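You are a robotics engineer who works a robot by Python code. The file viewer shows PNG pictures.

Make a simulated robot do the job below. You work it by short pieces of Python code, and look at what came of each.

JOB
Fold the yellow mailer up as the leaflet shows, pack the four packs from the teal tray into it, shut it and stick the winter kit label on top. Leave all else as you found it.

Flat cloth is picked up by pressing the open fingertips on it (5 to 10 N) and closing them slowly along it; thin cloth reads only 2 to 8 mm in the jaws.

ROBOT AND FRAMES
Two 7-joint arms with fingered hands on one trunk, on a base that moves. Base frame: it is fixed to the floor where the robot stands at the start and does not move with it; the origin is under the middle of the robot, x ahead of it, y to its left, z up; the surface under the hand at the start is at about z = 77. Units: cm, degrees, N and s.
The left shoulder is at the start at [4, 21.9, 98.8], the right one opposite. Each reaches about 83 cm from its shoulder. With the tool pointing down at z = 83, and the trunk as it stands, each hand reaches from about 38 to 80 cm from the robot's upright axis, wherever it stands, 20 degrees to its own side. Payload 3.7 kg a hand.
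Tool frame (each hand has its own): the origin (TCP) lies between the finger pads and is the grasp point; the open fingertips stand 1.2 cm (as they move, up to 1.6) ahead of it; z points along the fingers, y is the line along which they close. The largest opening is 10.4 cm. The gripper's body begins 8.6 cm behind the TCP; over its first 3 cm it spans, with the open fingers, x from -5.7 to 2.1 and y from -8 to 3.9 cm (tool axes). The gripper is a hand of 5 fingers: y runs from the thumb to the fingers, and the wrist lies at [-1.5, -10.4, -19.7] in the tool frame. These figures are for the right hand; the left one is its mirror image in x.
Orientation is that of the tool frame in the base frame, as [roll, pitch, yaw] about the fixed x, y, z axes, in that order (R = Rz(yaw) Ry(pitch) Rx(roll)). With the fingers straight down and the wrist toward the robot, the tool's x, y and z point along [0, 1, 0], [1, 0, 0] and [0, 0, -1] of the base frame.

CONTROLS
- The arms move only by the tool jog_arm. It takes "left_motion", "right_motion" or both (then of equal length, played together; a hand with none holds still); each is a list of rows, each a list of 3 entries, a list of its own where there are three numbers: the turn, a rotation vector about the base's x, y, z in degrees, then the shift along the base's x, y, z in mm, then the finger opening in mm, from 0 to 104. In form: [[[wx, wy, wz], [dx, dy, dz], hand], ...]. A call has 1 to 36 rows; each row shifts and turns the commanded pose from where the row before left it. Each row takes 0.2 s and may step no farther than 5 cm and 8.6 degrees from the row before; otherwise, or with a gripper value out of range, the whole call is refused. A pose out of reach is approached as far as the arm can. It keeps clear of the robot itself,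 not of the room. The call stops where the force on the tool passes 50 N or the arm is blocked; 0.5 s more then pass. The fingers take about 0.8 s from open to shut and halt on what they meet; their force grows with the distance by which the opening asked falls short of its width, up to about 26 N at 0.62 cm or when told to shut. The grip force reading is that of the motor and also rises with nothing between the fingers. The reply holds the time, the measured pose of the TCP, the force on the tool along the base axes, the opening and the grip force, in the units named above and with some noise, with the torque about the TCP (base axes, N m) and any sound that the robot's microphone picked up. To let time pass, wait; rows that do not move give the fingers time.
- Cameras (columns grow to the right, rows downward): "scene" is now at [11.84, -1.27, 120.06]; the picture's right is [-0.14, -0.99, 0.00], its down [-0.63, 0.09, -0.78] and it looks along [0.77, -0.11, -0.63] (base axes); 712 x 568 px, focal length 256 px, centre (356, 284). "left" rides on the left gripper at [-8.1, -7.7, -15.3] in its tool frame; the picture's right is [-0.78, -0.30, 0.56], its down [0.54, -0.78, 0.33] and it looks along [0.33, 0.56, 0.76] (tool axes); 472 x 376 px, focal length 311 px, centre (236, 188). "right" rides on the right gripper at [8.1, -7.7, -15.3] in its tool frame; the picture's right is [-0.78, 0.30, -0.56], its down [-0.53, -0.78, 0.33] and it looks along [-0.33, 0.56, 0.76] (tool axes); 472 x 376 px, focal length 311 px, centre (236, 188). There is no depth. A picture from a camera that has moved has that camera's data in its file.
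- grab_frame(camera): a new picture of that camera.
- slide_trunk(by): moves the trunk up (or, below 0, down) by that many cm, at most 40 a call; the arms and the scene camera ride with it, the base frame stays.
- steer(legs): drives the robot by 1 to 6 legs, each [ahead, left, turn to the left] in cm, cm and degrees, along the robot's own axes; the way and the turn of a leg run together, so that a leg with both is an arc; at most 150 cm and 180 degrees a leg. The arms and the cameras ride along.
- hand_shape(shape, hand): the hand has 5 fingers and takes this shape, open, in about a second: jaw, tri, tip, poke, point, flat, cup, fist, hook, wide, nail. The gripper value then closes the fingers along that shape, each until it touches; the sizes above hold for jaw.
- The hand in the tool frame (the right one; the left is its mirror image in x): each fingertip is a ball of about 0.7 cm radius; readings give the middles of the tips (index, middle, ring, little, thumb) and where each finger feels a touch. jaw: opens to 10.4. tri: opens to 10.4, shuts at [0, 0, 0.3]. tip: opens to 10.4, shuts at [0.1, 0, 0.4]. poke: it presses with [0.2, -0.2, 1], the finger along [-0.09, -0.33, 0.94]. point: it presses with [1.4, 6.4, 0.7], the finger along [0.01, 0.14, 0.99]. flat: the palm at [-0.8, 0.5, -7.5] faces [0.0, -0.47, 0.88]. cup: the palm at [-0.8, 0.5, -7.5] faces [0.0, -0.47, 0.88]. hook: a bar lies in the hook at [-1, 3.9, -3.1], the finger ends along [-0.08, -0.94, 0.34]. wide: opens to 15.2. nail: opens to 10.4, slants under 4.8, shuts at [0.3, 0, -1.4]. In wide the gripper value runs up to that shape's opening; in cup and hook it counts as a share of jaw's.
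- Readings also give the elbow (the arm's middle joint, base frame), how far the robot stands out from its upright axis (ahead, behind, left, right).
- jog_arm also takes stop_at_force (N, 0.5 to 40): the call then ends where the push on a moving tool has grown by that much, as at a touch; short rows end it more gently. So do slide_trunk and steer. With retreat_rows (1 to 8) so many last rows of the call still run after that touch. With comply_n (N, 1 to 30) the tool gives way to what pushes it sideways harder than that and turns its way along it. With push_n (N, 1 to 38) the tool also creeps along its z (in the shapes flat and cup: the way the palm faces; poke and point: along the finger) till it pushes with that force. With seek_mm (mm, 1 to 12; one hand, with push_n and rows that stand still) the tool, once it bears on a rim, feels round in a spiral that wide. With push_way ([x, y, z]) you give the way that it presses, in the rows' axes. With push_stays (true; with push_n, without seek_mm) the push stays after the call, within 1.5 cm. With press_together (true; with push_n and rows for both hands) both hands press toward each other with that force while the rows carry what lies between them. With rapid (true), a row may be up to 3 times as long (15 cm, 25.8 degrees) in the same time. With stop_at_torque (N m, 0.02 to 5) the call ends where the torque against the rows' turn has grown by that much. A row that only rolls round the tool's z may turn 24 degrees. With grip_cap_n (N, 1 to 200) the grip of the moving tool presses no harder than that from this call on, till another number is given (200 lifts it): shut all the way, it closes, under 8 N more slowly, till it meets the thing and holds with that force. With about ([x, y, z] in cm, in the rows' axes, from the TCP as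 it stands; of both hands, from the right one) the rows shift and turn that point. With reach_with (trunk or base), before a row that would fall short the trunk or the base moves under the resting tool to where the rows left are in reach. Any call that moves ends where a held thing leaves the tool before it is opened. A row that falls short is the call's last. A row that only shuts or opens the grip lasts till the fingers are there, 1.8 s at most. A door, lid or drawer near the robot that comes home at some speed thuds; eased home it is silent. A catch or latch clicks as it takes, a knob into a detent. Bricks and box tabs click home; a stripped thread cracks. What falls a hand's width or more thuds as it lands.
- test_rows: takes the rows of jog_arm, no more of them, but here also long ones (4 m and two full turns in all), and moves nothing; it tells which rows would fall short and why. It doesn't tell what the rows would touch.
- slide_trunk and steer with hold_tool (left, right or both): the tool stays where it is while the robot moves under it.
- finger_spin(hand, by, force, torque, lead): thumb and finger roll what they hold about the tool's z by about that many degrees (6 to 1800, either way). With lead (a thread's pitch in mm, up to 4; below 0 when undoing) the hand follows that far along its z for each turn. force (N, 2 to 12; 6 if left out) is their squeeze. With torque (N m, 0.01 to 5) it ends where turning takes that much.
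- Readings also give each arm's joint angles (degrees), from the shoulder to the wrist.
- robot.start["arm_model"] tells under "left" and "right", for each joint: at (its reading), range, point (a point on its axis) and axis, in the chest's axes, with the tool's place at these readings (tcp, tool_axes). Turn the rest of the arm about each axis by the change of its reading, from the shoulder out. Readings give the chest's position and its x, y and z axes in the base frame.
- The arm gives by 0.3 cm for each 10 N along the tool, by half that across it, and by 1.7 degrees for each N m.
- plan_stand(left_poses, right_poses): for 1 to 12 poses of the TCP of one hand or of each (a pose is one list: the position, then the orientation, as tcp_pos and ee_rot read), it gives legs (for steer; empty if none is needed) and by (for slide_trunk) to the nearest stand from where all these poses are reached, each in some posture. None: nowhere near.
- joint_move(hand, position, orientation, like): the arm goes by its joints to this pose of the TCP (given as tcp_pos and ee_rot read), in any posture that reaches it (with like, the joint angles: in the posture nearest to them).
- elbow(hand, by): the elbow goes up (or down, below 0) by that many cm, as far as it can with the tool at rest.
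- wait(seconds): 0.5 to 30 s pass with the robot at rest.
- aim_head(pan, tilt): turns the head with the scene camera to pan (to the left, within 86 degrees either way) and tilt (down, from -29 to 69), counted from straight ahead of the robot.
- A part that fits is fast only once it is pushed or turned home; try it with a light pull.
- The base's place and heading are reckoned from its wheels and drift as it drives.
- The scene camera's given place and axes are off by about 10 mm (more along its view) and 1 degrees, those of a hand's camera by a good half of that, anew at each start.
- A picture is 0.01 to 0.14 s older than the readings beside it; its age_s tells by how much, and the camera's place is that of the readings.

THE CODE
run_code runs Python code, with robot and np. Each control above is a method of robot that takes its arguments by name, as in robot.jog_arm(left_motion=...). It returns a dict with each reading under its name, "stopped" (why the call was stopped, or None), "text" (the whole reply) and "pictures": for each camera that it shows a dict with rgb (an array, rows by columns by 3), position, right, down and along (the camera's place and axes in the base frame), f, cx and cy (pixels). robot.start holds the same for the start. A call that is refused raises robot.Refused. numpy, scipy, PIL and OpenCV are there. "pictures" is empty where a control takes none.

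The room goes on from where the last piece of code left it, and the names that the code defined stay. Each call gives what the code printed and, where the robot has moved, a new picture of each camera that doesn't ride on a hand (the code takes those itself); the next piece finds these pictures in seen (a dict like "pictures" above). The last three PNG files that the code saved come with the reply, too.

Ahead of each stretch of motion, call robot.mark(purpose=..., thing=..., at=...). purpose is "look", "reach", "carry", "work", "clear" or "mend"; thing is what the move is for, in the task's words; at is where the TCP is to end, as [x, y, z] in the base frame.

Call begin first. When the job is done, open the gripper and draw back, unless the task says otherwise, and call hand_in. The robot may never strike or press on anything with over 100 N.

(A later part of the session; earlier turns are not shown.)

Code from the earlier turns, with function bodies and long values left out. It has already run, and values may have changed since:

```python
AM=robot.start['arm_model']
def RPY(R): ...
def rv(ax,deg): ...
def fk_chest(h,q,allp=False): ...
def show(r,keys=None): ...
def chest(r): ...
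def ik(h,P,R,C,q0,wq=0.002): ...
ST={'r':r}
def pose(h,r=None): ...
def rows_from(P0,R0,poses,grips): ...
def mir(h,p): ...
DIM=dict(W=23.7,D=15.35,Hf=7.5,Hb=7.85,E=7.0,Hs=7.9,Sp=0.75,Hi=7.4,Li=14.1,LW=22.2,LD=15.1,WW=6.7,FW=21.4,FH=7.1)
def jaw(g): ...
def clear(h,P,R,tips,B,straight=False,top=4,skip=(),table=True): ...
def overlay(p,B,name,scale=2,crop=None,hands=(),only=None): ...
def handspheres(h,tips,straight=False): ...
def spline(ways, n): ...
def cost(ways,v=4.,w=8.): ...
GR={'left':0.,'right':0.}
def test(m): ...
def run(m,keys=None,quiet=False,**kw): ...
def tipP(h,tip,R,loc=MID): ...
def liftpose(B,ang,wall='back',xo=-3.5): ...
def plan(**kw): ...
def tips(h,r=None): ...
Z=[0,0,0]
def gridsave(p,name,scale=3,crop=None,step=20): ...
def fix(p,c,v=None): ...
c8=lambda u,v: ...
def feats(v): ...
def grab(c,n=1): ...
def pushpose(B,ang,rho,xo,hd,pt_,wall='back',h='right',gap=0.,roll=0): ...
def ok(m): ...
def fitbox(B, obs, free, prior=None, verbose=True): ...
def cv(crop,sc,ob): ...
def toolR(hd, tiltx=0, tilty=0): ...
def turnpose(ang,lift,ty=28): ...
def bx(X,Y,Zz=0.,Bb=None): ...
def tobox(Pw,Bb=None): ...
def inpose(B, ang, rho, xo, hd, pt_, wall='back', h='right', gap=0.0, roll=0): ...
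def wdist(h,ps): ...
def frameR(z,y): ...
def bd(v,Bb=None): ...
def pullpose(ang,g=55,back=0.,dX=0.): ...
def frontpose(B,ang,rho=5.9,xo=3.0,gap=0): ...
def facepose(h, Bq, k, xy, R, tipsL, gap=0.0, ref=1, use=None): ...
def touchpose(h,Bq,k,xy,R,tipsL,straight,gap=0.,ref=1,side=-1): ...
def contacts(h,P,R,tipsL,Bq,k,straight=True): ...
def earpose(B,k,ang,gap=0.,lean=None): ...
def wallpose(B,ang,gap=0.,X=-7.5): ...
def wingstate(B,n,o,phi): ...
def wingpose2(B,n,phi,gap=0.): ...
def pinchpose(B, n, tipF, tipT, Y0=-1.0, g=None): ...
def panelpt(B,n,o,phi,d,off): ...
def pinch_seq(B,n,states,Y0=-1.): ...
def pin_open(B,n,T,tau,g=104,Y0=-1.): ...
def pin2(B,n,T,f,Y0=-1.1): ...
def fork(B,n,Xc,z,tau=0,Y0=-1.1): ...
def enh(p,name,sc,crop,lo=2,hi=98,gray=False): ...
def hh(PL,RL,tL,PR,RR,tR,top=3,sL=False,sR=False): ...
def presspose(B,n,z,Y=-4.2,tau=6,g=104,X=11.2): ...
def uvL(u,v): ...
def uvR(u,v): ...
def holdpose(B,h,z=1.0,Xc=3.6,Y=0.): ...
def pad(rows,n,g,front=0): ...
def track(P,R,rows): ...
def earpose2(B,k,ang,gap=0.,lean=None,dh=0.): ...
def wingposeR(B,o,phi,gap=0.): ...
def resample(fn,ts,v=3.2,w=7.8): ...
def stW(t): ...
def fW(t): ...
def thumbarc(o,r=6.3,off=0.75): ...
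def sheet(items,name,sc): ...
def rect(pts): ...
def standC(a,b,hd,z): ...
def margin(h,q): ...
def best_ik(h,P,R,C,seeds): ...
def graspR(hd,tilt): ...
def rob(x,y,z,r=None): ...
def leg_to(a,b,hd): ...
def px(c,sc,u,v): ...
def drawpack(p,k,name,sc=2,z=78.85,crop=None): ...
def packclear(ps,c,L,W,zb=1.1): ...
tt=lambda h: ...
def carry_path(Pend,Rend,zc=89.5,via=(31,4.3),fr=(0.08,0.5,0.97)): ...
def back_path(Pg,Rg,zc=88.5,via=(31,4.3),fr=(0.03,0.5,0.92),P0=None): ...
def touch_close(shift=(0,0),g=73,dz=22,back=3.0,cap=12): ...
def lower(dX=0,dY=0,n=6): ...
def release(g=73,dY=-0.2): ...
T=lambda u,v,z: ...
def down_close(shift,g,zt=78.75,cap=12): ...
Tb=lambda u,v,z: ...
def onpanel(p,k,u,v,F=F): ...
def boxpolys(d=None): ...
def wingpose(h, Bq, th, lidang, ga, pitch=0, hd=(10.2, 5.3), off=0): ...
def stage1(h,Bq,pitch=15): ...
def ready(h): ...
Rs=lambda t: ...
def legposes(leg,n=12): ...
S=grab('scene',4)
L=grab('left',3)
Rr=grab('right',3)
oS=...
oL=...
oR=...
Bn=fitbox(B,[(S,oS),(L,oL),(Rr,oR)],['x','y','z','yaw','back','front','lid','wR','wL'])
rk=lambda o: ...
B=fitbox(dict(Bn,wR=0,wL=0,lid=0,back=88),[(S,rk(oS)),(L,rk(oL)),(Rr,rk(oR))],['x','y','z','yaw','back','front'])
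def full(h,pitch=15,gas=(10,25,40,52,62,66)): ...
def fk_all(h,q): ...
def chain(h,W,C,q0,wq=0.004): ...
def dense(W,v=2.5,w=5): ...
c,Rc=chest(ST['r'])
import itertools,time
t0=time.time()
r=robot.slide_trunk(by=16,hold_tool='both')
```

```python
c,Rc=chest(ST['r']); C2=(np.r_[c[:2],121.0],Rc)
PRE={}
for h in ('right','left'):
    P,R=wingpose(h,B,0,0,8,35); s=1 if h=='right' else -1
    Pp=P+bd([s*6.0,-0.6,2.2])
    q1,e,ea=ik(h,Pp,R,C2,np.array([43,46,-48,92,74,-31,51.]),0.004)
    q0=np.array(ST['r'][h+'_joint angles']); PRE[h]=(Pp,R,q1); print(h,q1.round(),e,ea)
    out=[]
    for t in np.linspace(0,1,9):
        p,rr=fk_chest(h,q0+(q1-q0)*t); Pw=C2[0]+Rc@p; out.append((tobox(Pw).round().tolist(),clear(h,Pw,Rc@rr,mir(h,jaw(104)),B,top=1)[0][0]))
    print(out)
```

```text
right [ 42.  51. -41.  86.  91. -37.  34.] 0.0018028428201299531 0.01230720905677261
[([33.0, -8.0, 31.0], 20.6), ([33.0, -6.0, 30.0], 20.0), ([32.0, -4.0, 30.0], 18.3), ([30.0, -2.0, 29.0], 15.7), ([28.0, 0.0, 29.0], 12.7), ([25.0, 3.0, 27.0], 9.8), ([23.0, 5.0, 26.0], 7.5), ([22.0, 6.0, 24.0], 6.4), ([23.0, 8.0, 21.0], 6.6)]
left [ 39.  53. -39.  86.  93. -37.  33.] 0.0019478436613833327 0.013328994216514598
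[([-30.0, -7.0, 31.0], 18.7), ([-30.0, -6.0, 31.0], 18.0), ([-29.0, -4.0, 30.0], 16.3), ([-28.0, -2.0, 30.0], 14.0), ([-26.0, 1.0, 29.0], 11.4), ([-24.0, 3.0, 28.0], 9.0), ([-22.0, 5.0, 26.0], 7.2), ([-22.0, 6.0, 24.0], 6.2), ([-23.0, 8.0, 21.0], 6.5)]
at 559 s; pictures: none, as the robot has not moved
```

```python
r=robot.slide_trunk(by=11.5); ST['r']=r
for h in ('right','left'):
    r=robot.hand_shape(shape='tip',hand=h); ST['r']=r
    Pp,R,q1=PRE[h]
    r=robot.joint_move(hand=h,position=[float(x) for x in Pp],orientation=[float(x) for x in RPY(R)],like=[float(x) for x in q1]); ST['r']=r
    if r['stopped']: break
r=robot.aim_head(pan=0,tilt=48); ST['r']=r
show(r); print(r['left_fingertips'],r['right_fingertips'],r['left_elbow'],r['right_elbow']); GR['left']=GR['right']=104
S=grab('scene',4); L=grab('left',3); Rr=grab('right',3)
overlay(S,B,'s.png',4,(180,140,540,380)); overlay(L,B,'l.png',2); overlay(Rr,B,'r.png',2)
```

```text
time: 572.8 | left_tcp_pos: [62.51, 17.14, 97.87] | left_ee_rot: [179.9, 54.9, 109.8] | left_ft_force: [0.1, -0.6, 0.4] | left_moment: [0.0, -0.03, 0.01] | left_gripper_width: 9.78 | left_finger_force: 0.0 | left_joint angles: [37.8, 53.5, -37.1, 87.6, 91.2, -37.3, 33.6] | right_tcp_pos: [71.61, -27.34, 97.83] | right_ee_rot: [-179.9, -55.0, 93.7] | right_ft_force: [-0.3, -0.4, 0.1] | right_moment: [-0.03, -0.01, 0.0] | right_gripper_width: 10.41 | right_finger_force: 0.1 | right_joint angles: [39.7, 51.4, -38.8, 87.1, 89.5, -37.7, 34.6] | robot x, y, heading: [9.31, -17.72, 11.2] | chest position: [9.49, -17.48, 121.17] | stops so far: 1, the hardest at 53 N
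[[-0.04, 5.91, 0.22], [0.89, -0.35, -4.68], [2.48, -0.76, -5.47], [3.58, -0.93, -6.2], [0.11, -5.87, 0.22]] [[-0.02, 5.87, 0.22], [-0.94, -0.41, -4.76], [-2.46, -0.67, -5.47], [-3.63, -0.79, -6.12], [-0.02, -6.02, 0.17]] [17.15, 31.83, 106.52] [36.17, -58.95, 106.32]
at 574 s; pictures: scene, s.png, l.png, r.png
```

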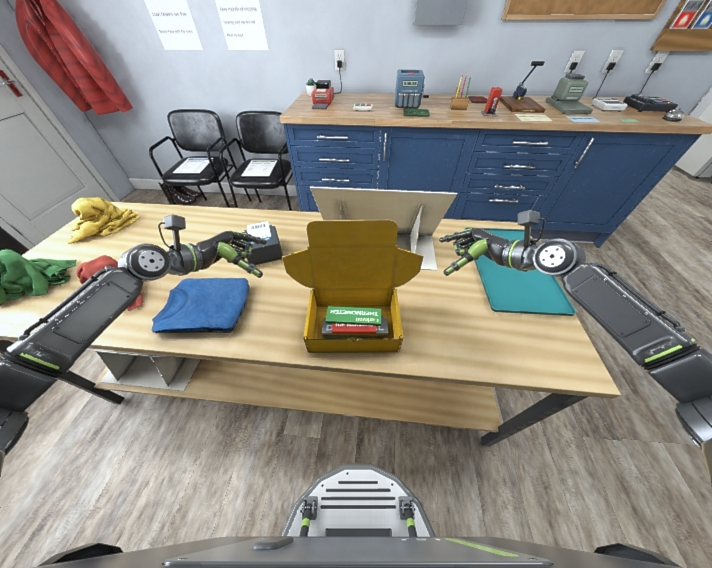

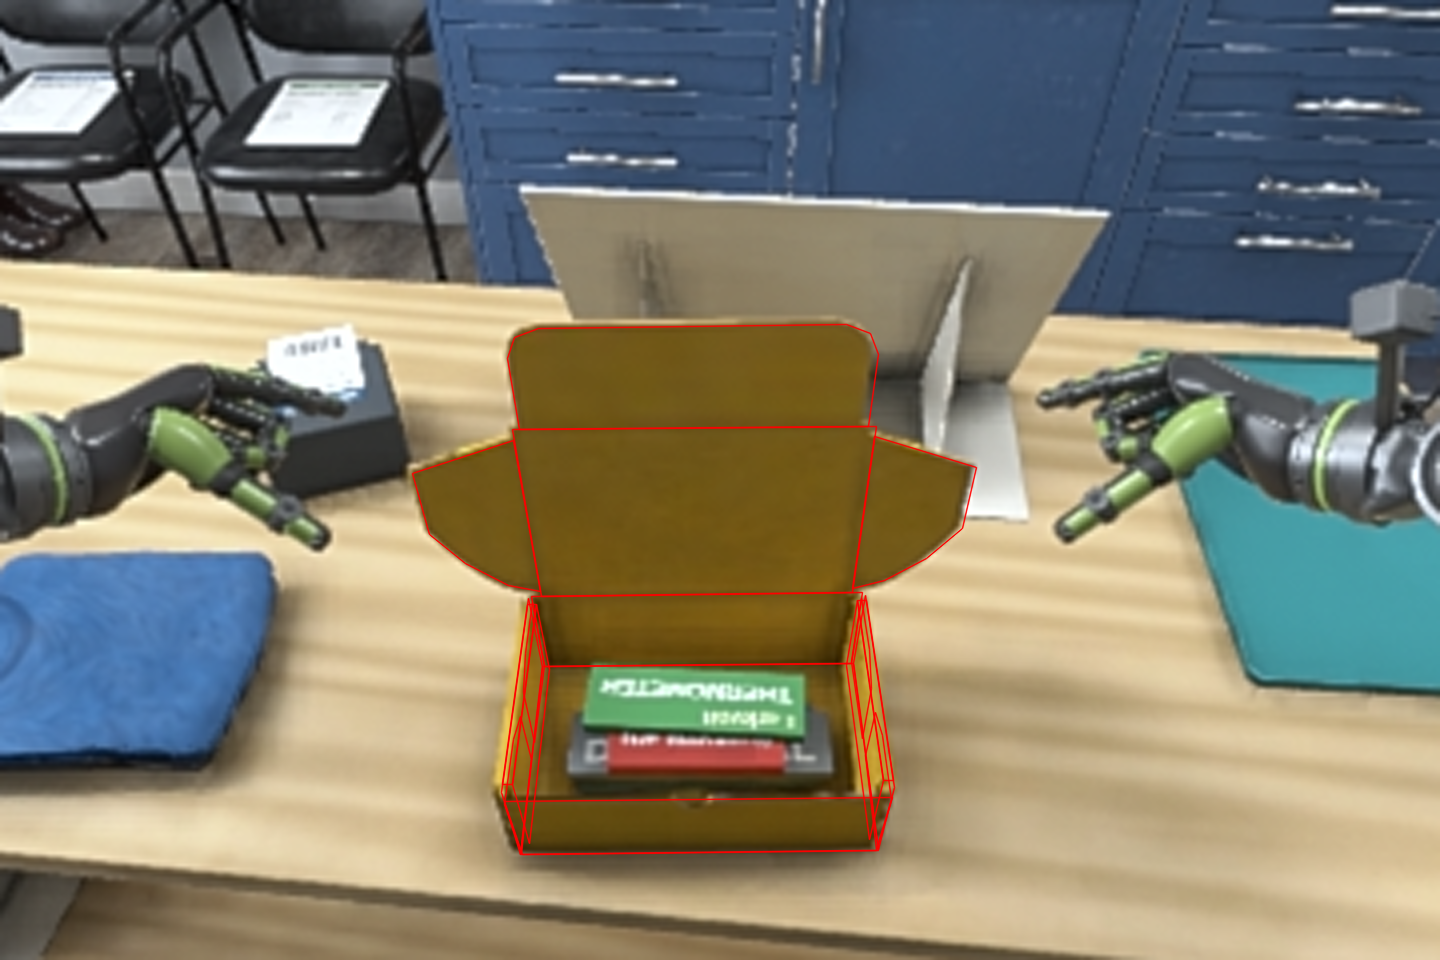

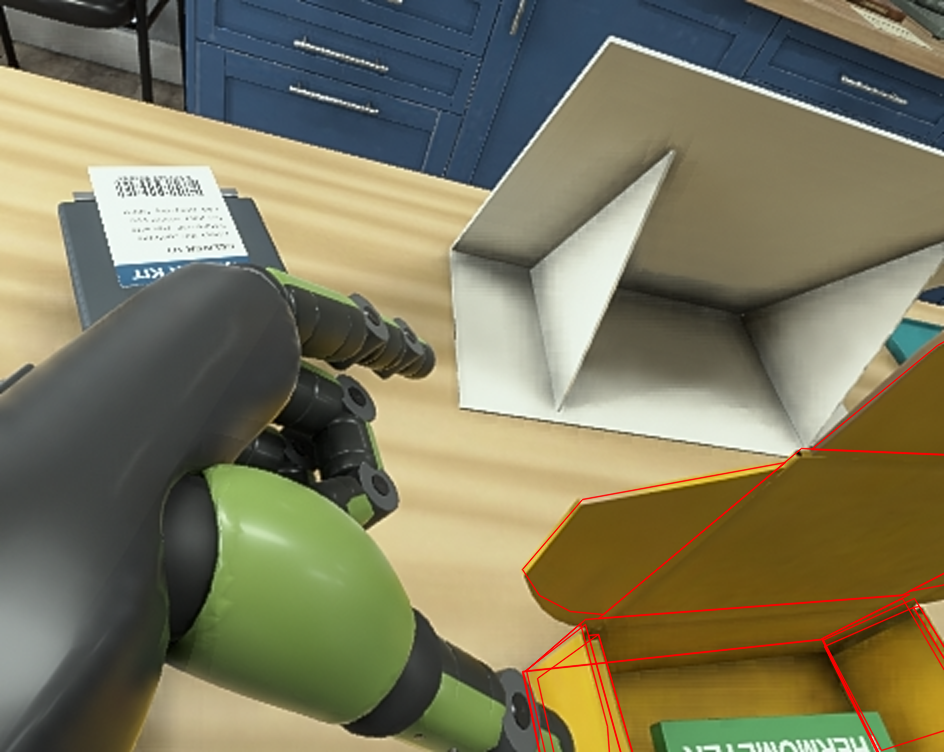

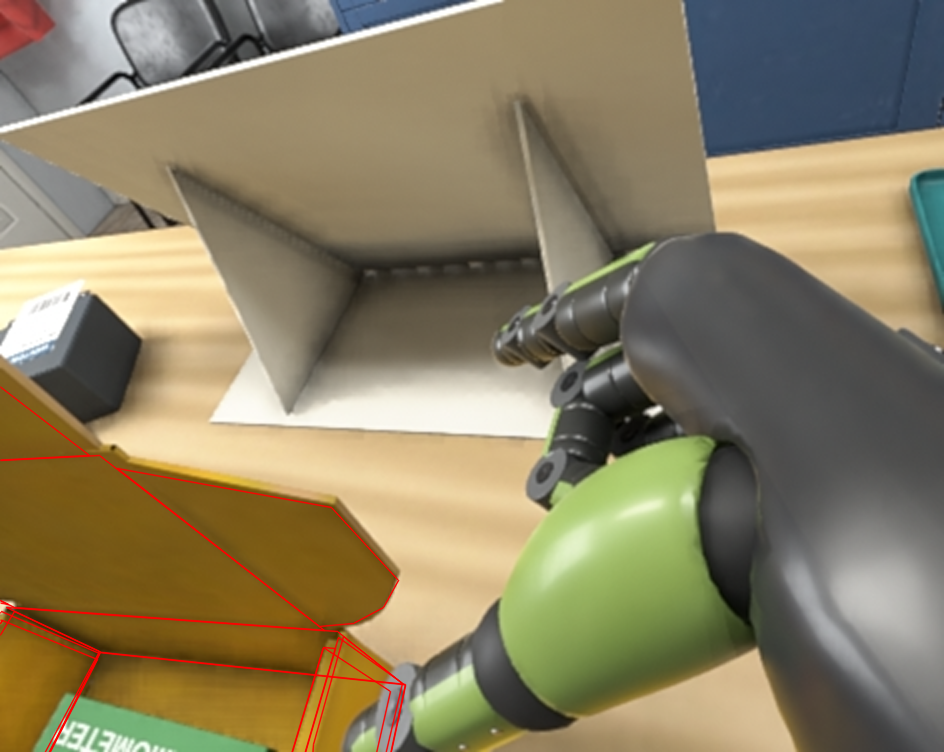

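```python
Ldisp2=L; Rdisp2=Rr; Sdisp2=S
GAS=(8,24,40,52,60,64)
m,ps=plan(left=full('left',35,GAS),right=full('right',35,GAS),gl=30,gr=30,v=4.5)
t=robot.test_rows(**m)['text']; print(t[:500])
if t.startswith('every row'):
    m,ps=plan(left=[wingpose('left',B,0,0,8,35,(10.0,5.2))],right=[wingpose('right',B,0,0,8,35,(10.0,5.2))],gl=[70,40,30],gr=[70,40,30],v=2.0)
    r=run(m); print(r['left_fingertips'],r['right_fingertips'])
    S=grab('scene',4); L=grab('left',3); Rr=grab('right',3)
    overlay(S,B,'s.png',5,(220,170,490,370)); overlay(L,B,'l.png',2); overlay(Rr,B,'r.png',2)
```

```text
every row is in reach
left fingertips at the last pose, as now bent (base frame): [[55.7, 8.7, 89.1], [49.5, 3.8, 90.1], [48.1, 3.7, 88.9], [47.0, 3.9, 88.1], [52.8, -2.7, 89.1]]
right fingertips at the last pose, as now bent (base frame): [[62.4, -22.4, 89.2], [54.7, -20.4, 90.1], [53.4, -21.0, 89.0], [52.6, -21.5, 88.1], [55.1, -13.0, 89.2]]
time: 577.8 | left_tcp_pos: [63.91, 10.85, 95.35] | left_ee_rot: [-179.9, 55.1, 110.1] | left_ft_force: [-0.1, -0.2, 0.3] | left_moment: [0.01, 0.0, 0.03] | left_gripper_width: 3.3 | left_finger_force: 4.0 | left_joint angles: [38.1, 47.4, -41.8, 90.2, 76.8, -33.4, 45.7] | right_tcp_pos: [71.06, -21.33, 95.45] | right_ee_rot: [-179.9, -55.0, 93.7] | right_ft_force: [0.0, -0.5, 0.2] | right_moment: [-0.01, 0.01, 0.02] | right_gripper_width: 3.61 | right_finger_force: 4.7 | right_joint angles: [40.3, 44.8, -43.2, 88.0, 76.6, -34.2, 44.9] | left joints allow a turn about the tool's z of: [10.0, -130.0] | right joints allow a turn about the tool's z of: [130.0, -10.0] | robot x, y, heading: [9.31, -17.72, 11.2] | chest position: [9.51, -17.48, 121.18] | stops so far: 1, the hardest at 53 N
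[[-0.11, 1.99, 0.28], [0.95, -0.39, -4.84], [2.53, -0.7, -5.48], [3.58, -0.93, -6.2], [0.01, -2.48, 0.3]] [[0.0, 2.37, 0.39], [-0.94, -0.41, -4.76], [-2.46, -0.67, -5.47], [-3.59, -0.78, -6.28], [0.0, -2.71, 0.27]]
at 578 s; pictures: scene, s.png, l.png, r.png
```

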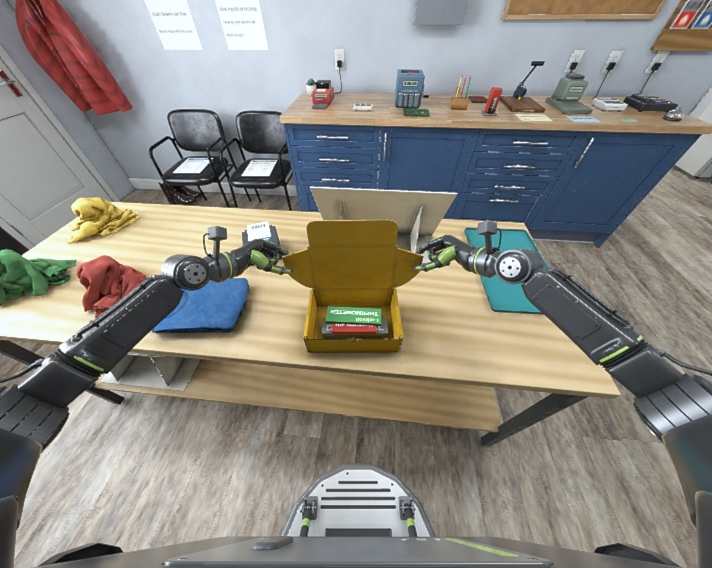

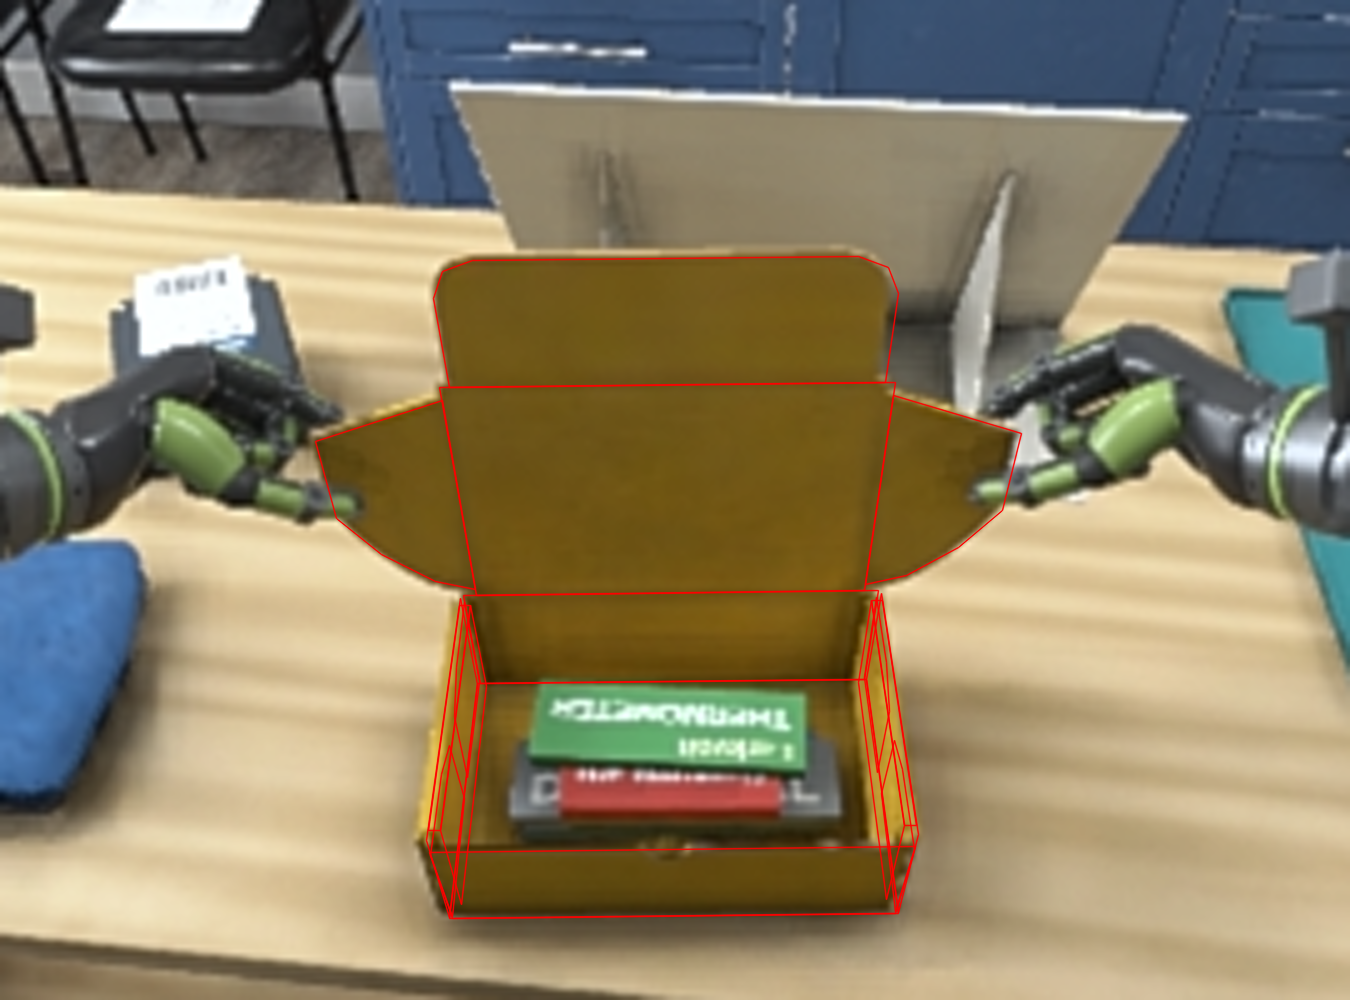

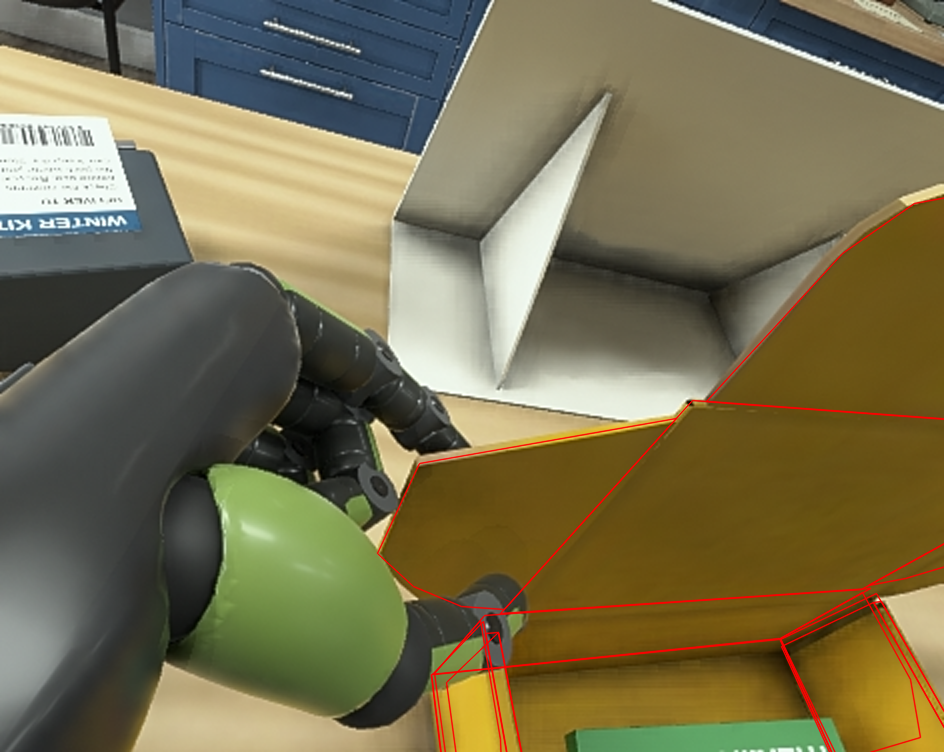

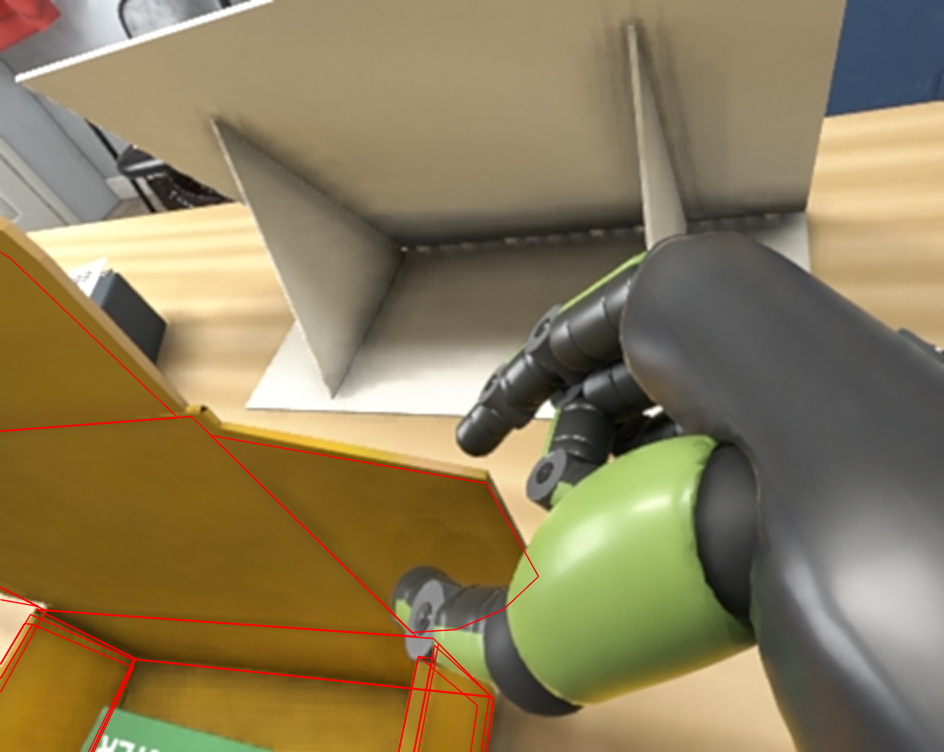

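```python
rows=[[Z,Z,0]]*3
r=robot.jog_arm(left_motion=rows,right_motion=rows,grip_cap_n=10); ST['r']=r; GR['left']=GR['right']=0; show(r); print(r['left_fingertips'],r['right_fingertips'])
def pin(h):
    P,R=pose(h); t=tt(h); return P+R@((t[0]+t[4])/2)
print(tobox(pin('left')),tobox(pin('right')))
S=grab('scene',3); L=grab('left',2); Rr=grab('right',2)
overlay(S,B,'s.png',5,(220,170,490,370)); overlay(L,B,'l.png',2); overlay(Rr,B,'r.png',2)
```

```text
time: 580.5 | left_tcp_pos: [63.89, 10.86, 95.37] | left_ee_rot: [179.9, 55.0, 109.8] | left_ft_force: [0.1, -0.8, 0.4] | left_mean force: [0.32, -0.01, 0.07] | left_moment: [0.0, 0.01, 0.0] | left_gripper_width: 0.21 | left_finger_force: 10.1 | left_touch: [[-0.1, 0.4, 0.36], -, -, -, [-0.02, 0.1, 0.26]] | left_joint angles: [38.1, 47.5, -41.8, 90.3, 76.6, -33.4, 45.9] | right_tcp_pos: [71.08, -21.2, 95.31] | right_ee_rot: [-179.6, -55.0, 93.4] | right_ft_force: [-0.2, 0.7, -0.2] | right_mean force: [-0.21, 0.25, 0.13] | right_moment: [0.0, 0.01, 0.0] | right_gripper_width: 0.0 | right_finger_force: 10.2 | right_touch: [[0.4, 0.09, 0.33], -, -, -, [0.11, -0.16, 0.44]] | right_joint angles: [40.3, 44.6, -43.2, 87.8, 76.6, -34.3, 44.8] | left joints allow a turn about the tool's z of: [10.0, -130.0] | right joints allow a turn about the tool's z of: [130.0, -10.0] | robot x, y, heading: [9.31, -17.72, 11.2] | chest position: [9.53, -17.47, 121.17] | stops so far: 1, the hardest at 53 N
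[[-0.05, 0.79, 0.41], [0.79, -0.4, -5.62], [2.36, -0.69, -6.39], [3.61, -0.61, -6.87], [0.06, -0.44, 0.26]] [[0.35, 0.42, 0.45], [-0.96, -0.37, -5.7], [-2.5, -0.68, -6.44], [-3.59, -0.78, -6.96], [0.08, -0.78, 0.31]]
[-16.06   8.13  17.88] [16.09  8.29 17.98]
at 580 s; pictures: scene, s.png, l.png, r.png
```

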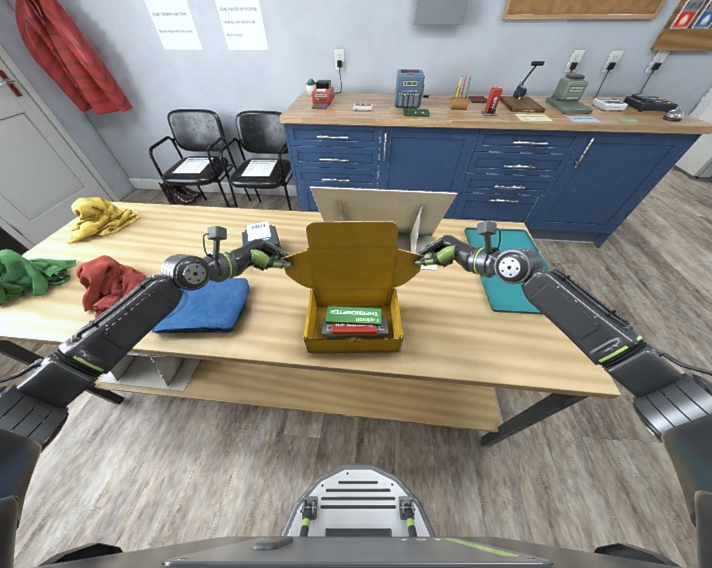

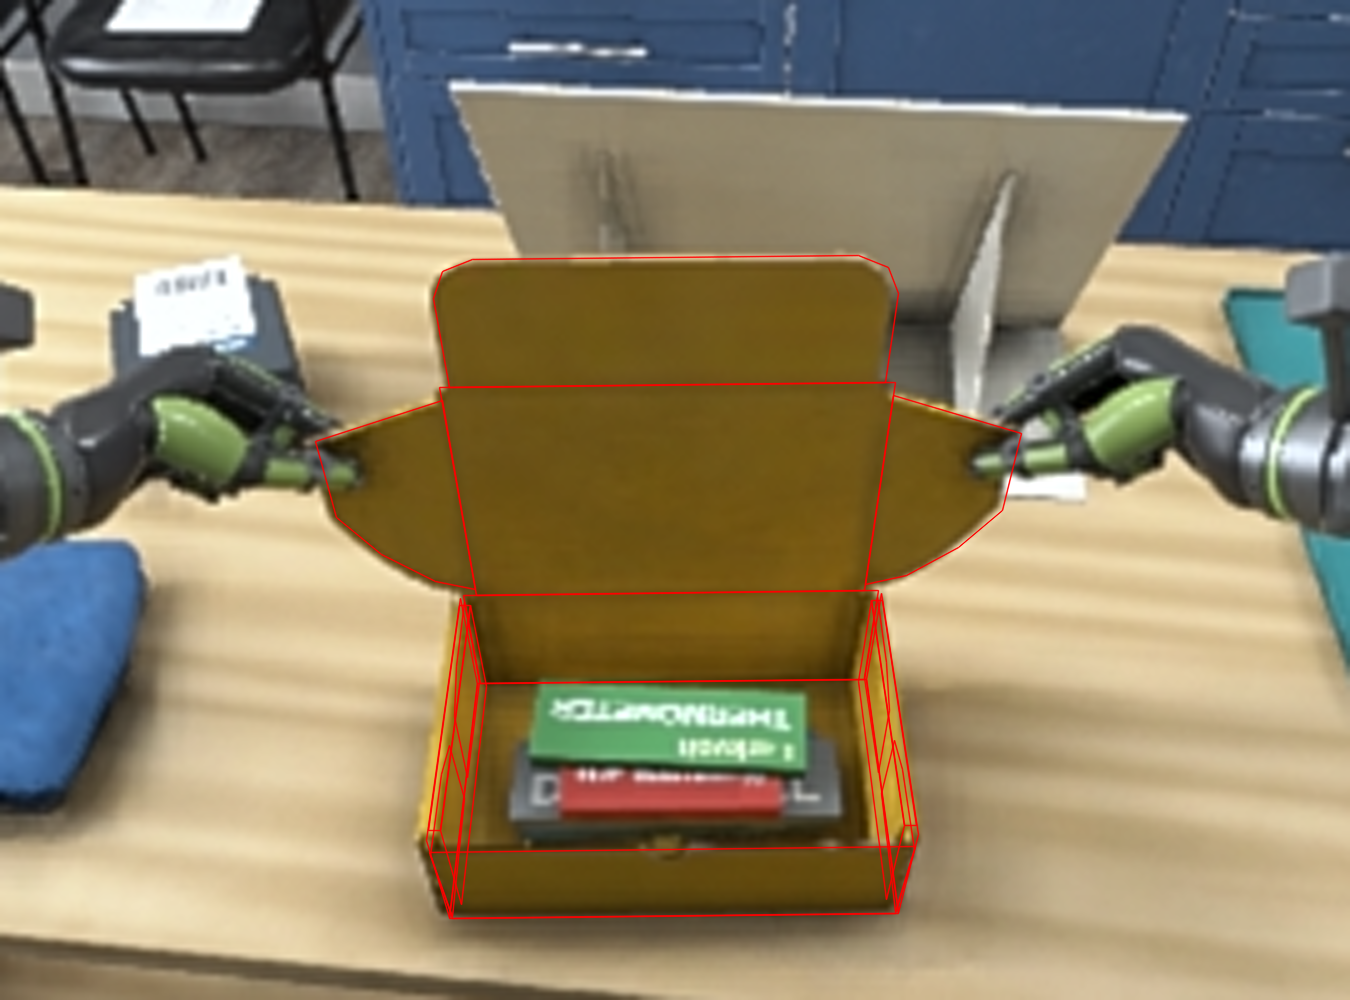

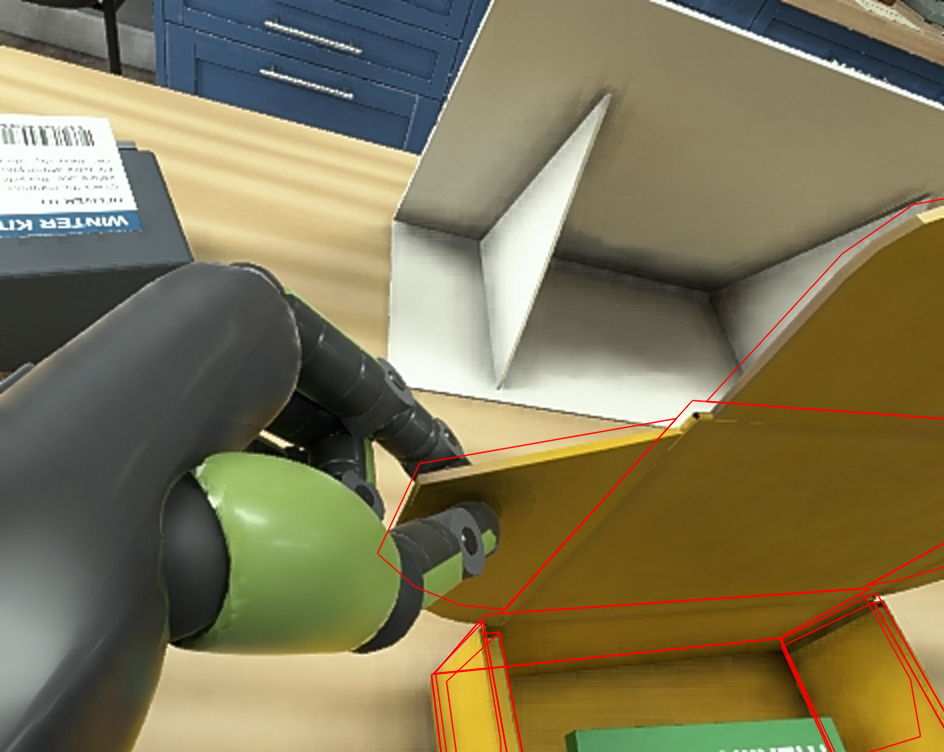

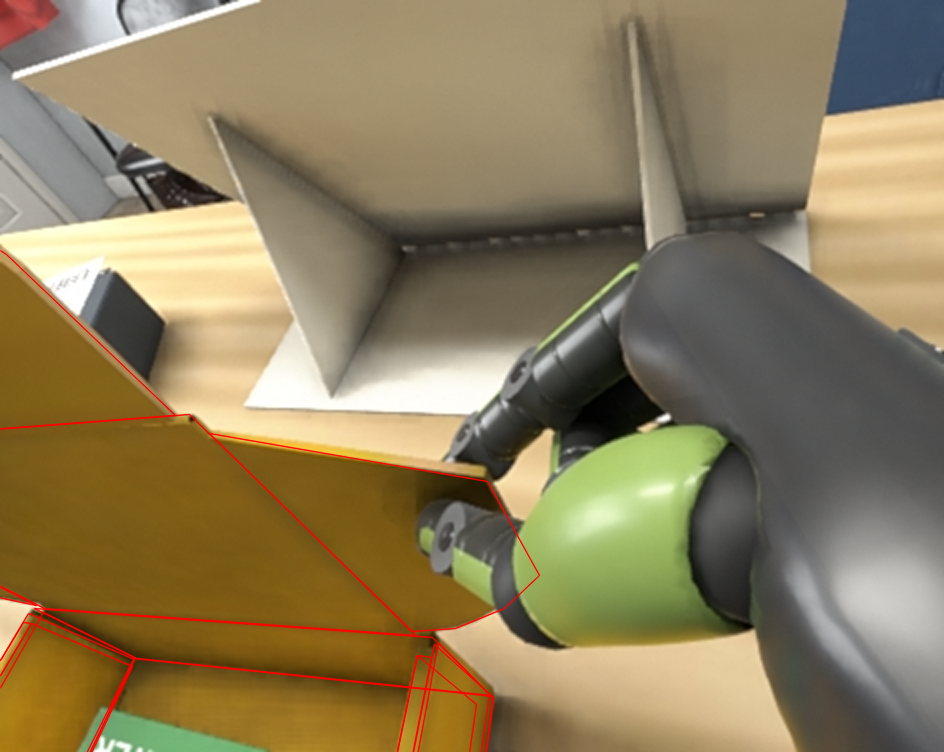

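```python
PINL={h:(tt(h)[0]+tt(h)[4])/2 for h in ('left','right')}
HD={'left':(9.9,5.0),'right':(9.98,5.05)}
def wp(h,th,lidang,pitch=35,ga=None,Bq=None,dX=0):
    Bq=Bq or B
    if ga is None: ga=np.interp(th,[0,8,20,40,60,78,95],[8,20,31,42,52,59,64])
    P,R=wingpose(h,Bq,th,lidang,ga,pitch,HD[h]); return P+R@np.array([0,0,0.35])-R@PINL[h]+bd([dX,0,0]),R
def both(seq,g=0):
    m={}; 
    for h in ('left','right'):
        ps_=[wp(h,*a) if not isinstance(a,dict) else wp(h,**a) for a in seq]
        m[h+'_motion']=rows_from(*pose(h),ps_,[g]*len(seq))
    return m
m=both([(t,0) for t in (2.5,5,8,12,17,23,30,37,44,51,58,64,70)])
print([np.round(x[1],1).tolist() for x in m['right_motion']][:4])
robot.mark(purpose='work',thing='lid wings: fold in',at=wp('right',95,0)[0].round(1).tolist())
if ok(m): r=run(m); print(r['left_fingertips'],r['right_fingertips']); print(tobox(pin('left')),tobox(pin('right')))
S=grab('scene',3); L=grab('left',2); Rr=grab('right',2); Bq=dict(B,wL=70,wR=70)
overlay(S,Bq,'s.png',5,(220,170,490,370)); overlay(L,Bq,'l.png',2); overlay(Rr,Bq,'r.png',2)
```

```text
[[-2.1, -0.5, 0.0], [-2.5, -0.4, 0.1], [-3.0, -0.3, 0.1], [-3.8, -0.2, 0.1]]
time: 583.6 | left_tcp_pos: [60.1, 6.95, 95.54] | left_ee_rot: [-179.8, 54.9, 158.2] | left_ft_force: [-0.3, 2.7, 0.3] | left_moment: [0.04, 0.02, 0.05] | left_gripper_width: 0.15 | left_finger_force: 9.4 | left_touch: [[-0.29, 0.53, 0.39], -, -, -, [-0.23, 0.1, 0.15]] | left_joint angles: [17.4, 20.6, -31.7, 118.2, -16.4, -76.1, 113.0] | right_tcp_pos: [65.5, -19.31, 95.7] | right_ee_rot: [179.8, -55.0, 45.5] | right_ft_force: [0.9, -2.2, -2.4] | right_moment: [-0.01, 0.0, -0.05] | right_gripper_width: 0.0 | right_finger_force: 10.4 | right_touch: [[0.48, 0.31, 0.51], -, -, -, [0.2, -0.04, 0.19]] | right_joint angles: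 [18.1, 19.1, -33.1, 117.3, -17.4, -75.8, 112.7] | left joints allow a turn about the tool's z of: [340.0, -70.0] | right joints allow a turn about the tool's z of: [70.0, -350.0] | robot x, y, heading: [9.31, -17.72, 11.2] | chest position: [9.57, -17.5, 121.19] | stops so far: 1, the hardest at 53 N
[[-0.17, 0.92, 0.5], [0.77, -0.27, -5.8], [2.56, -0.41, -6.58], [3.74, -0.51, -7.13], [-0.16, -0.41, 0.24]] [[0.55, 0.7, 0.48], [-0.92, -0.18, -5.91], [-2.48, -0.45, -6.65], [-3.68, -0.62, -7.12], [0.19, -0.59, 0.25]]
[-13.24   3.88  18.17] [13.32  3.79 18.5 ]
at 584 s; pictures: scene, s.png, l.png, r.png
```

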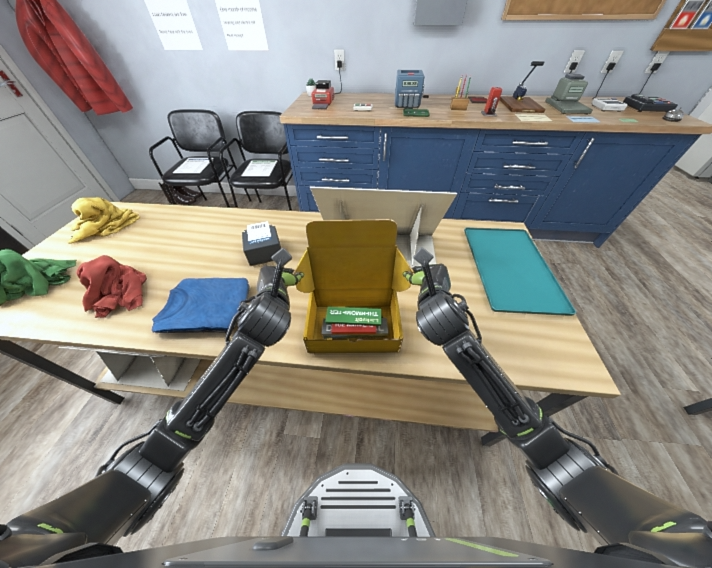

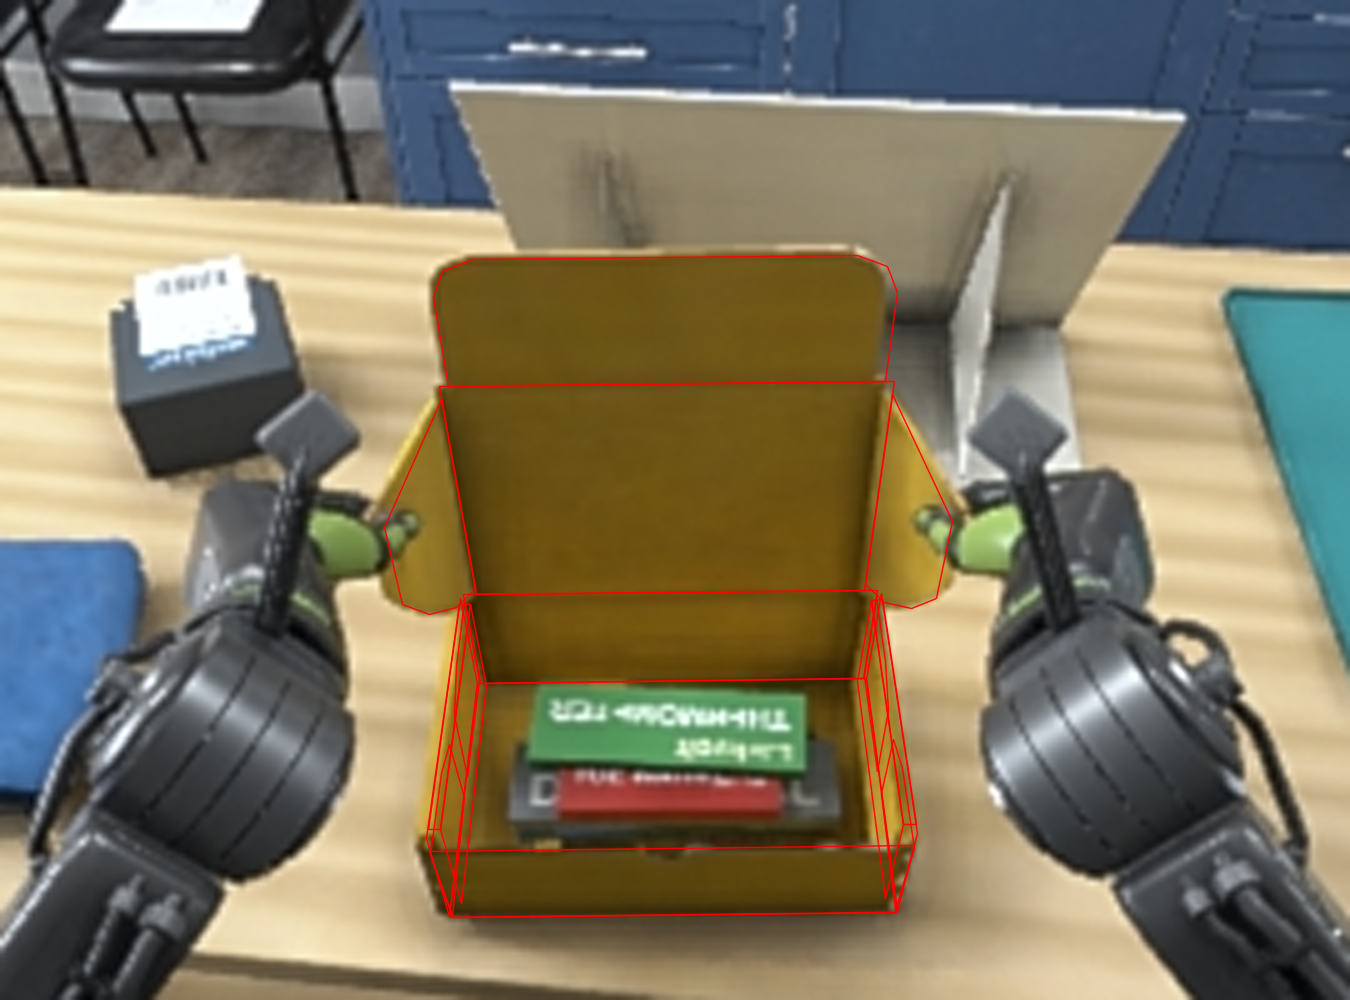

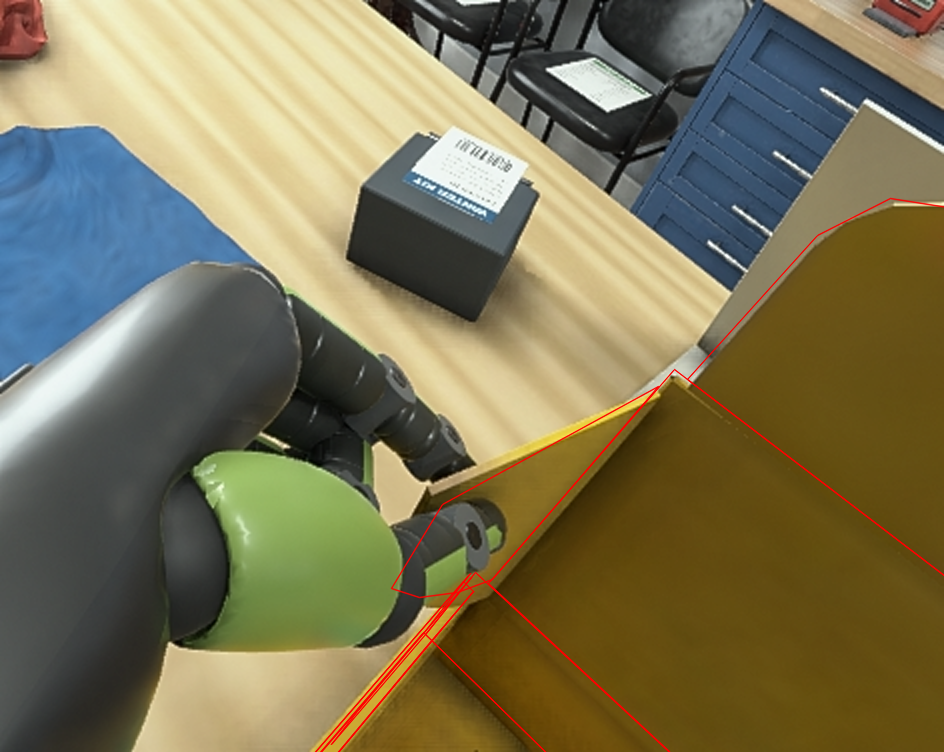

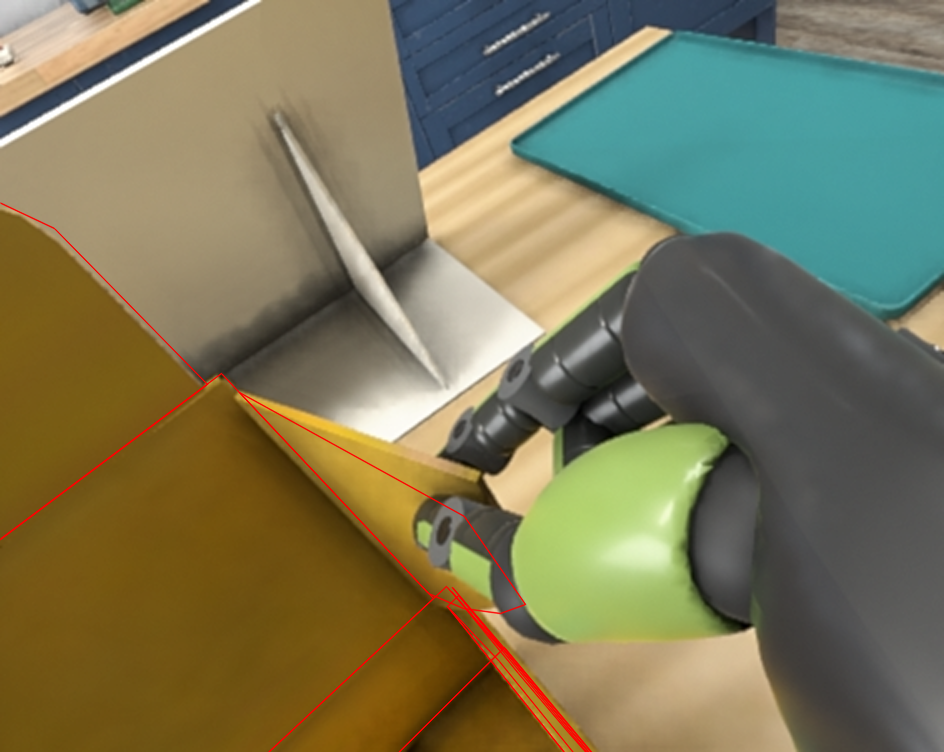

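```python
Ldisp3=L; Sdisp3=S
PINL={h:(tt(h)[0]+tt(h)[4])/2 for h in ('left','right')}; HD={'left':(9.9,5.0),'right':(10.05,5.05)}
m=both([(t,0) for t in (70,77,83,89,94)])
if ok(m): r=run(m); print(r['left_fingertips'],r['right_fingertips']); print(tobox(pin('left')),tobox(pin('right')))
S=grab('scene',3); L=grab('left',2); Rr=grab('right',2); Bq=dict(B,wL=90,wR=90)
overlay(S,Bq,'s.png',8,(280,205,430,365)); overlay(L,Bq,'l.png',4,(130,150,400,376)); overlay(Rr,Bq,'r.png',4,(70,150,340,376))
```

```text
time: 585.1 | left_tcp_pos: [60.06, 4.34, 95.63] | left_ee_rot: [179.8, 55.2, 165.7] | left_ft_force: [-0.5, 4.4, 0.3] | left_moment: [0.04, 0.02, 0.21] | left_gripper_width: 0.24 | left_finger_force: 10.0 | left_touch: [[-0.3, 0.68, 0.56], -, -, -, [-0.04, -0.25, -0.62]] | left_joint angles: [18.0, 11.9, -35.9, 115.6, -29.2, -83.6, 116.8] | right_tcp_pos: [64.24, -16.8, 95.45] | right_ee_rot: [179.6, -55.4, 38.0] | right_ft_force: [1.0, -4.7, -0.2] | right_moment: [-0.03, 0.01, -0.17] | right_gripper_width: 0.0 | right_finger_force: 10.1 | right_touch: [[0.63, 0.33, 0.61], -, -, -, [0.3, -0.65, -0.5]] | right_joint angles: [19.6, 12.2, -39.1, 114.6, -29.2, -84.1, 118.9] | left joints allow a turn about the tool's z of: [360.0, -50.0] | right joints allow a turn about the tool's z of: [50.0, -360.0] | robot x, y, heading: [9.31, -17.72, 11.2] | chest position: [9.56, -17.49, 121.21] | stops so far: 1, the hardest at 53 N
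[[-0.16, 1.04, 0.38], [0.77, -0.27, -5.8], [2.56, -0.41, -6.58], [3.74, -0.51, -7.13], [-0.32, -0.46, 0.28]] [[0.53, 0.56, 0.5], [-0.92, -0.18, -5.91], [-2.48, -0.45, -6.65], [-3.68, -0.62, -7.12], [0.49, -0.84, 0.28]]
[-10.79   3.33  18.35] [10.45  3.1  18.36]
at 585 s; pictures: scene, s.png, l.png, r.png
```

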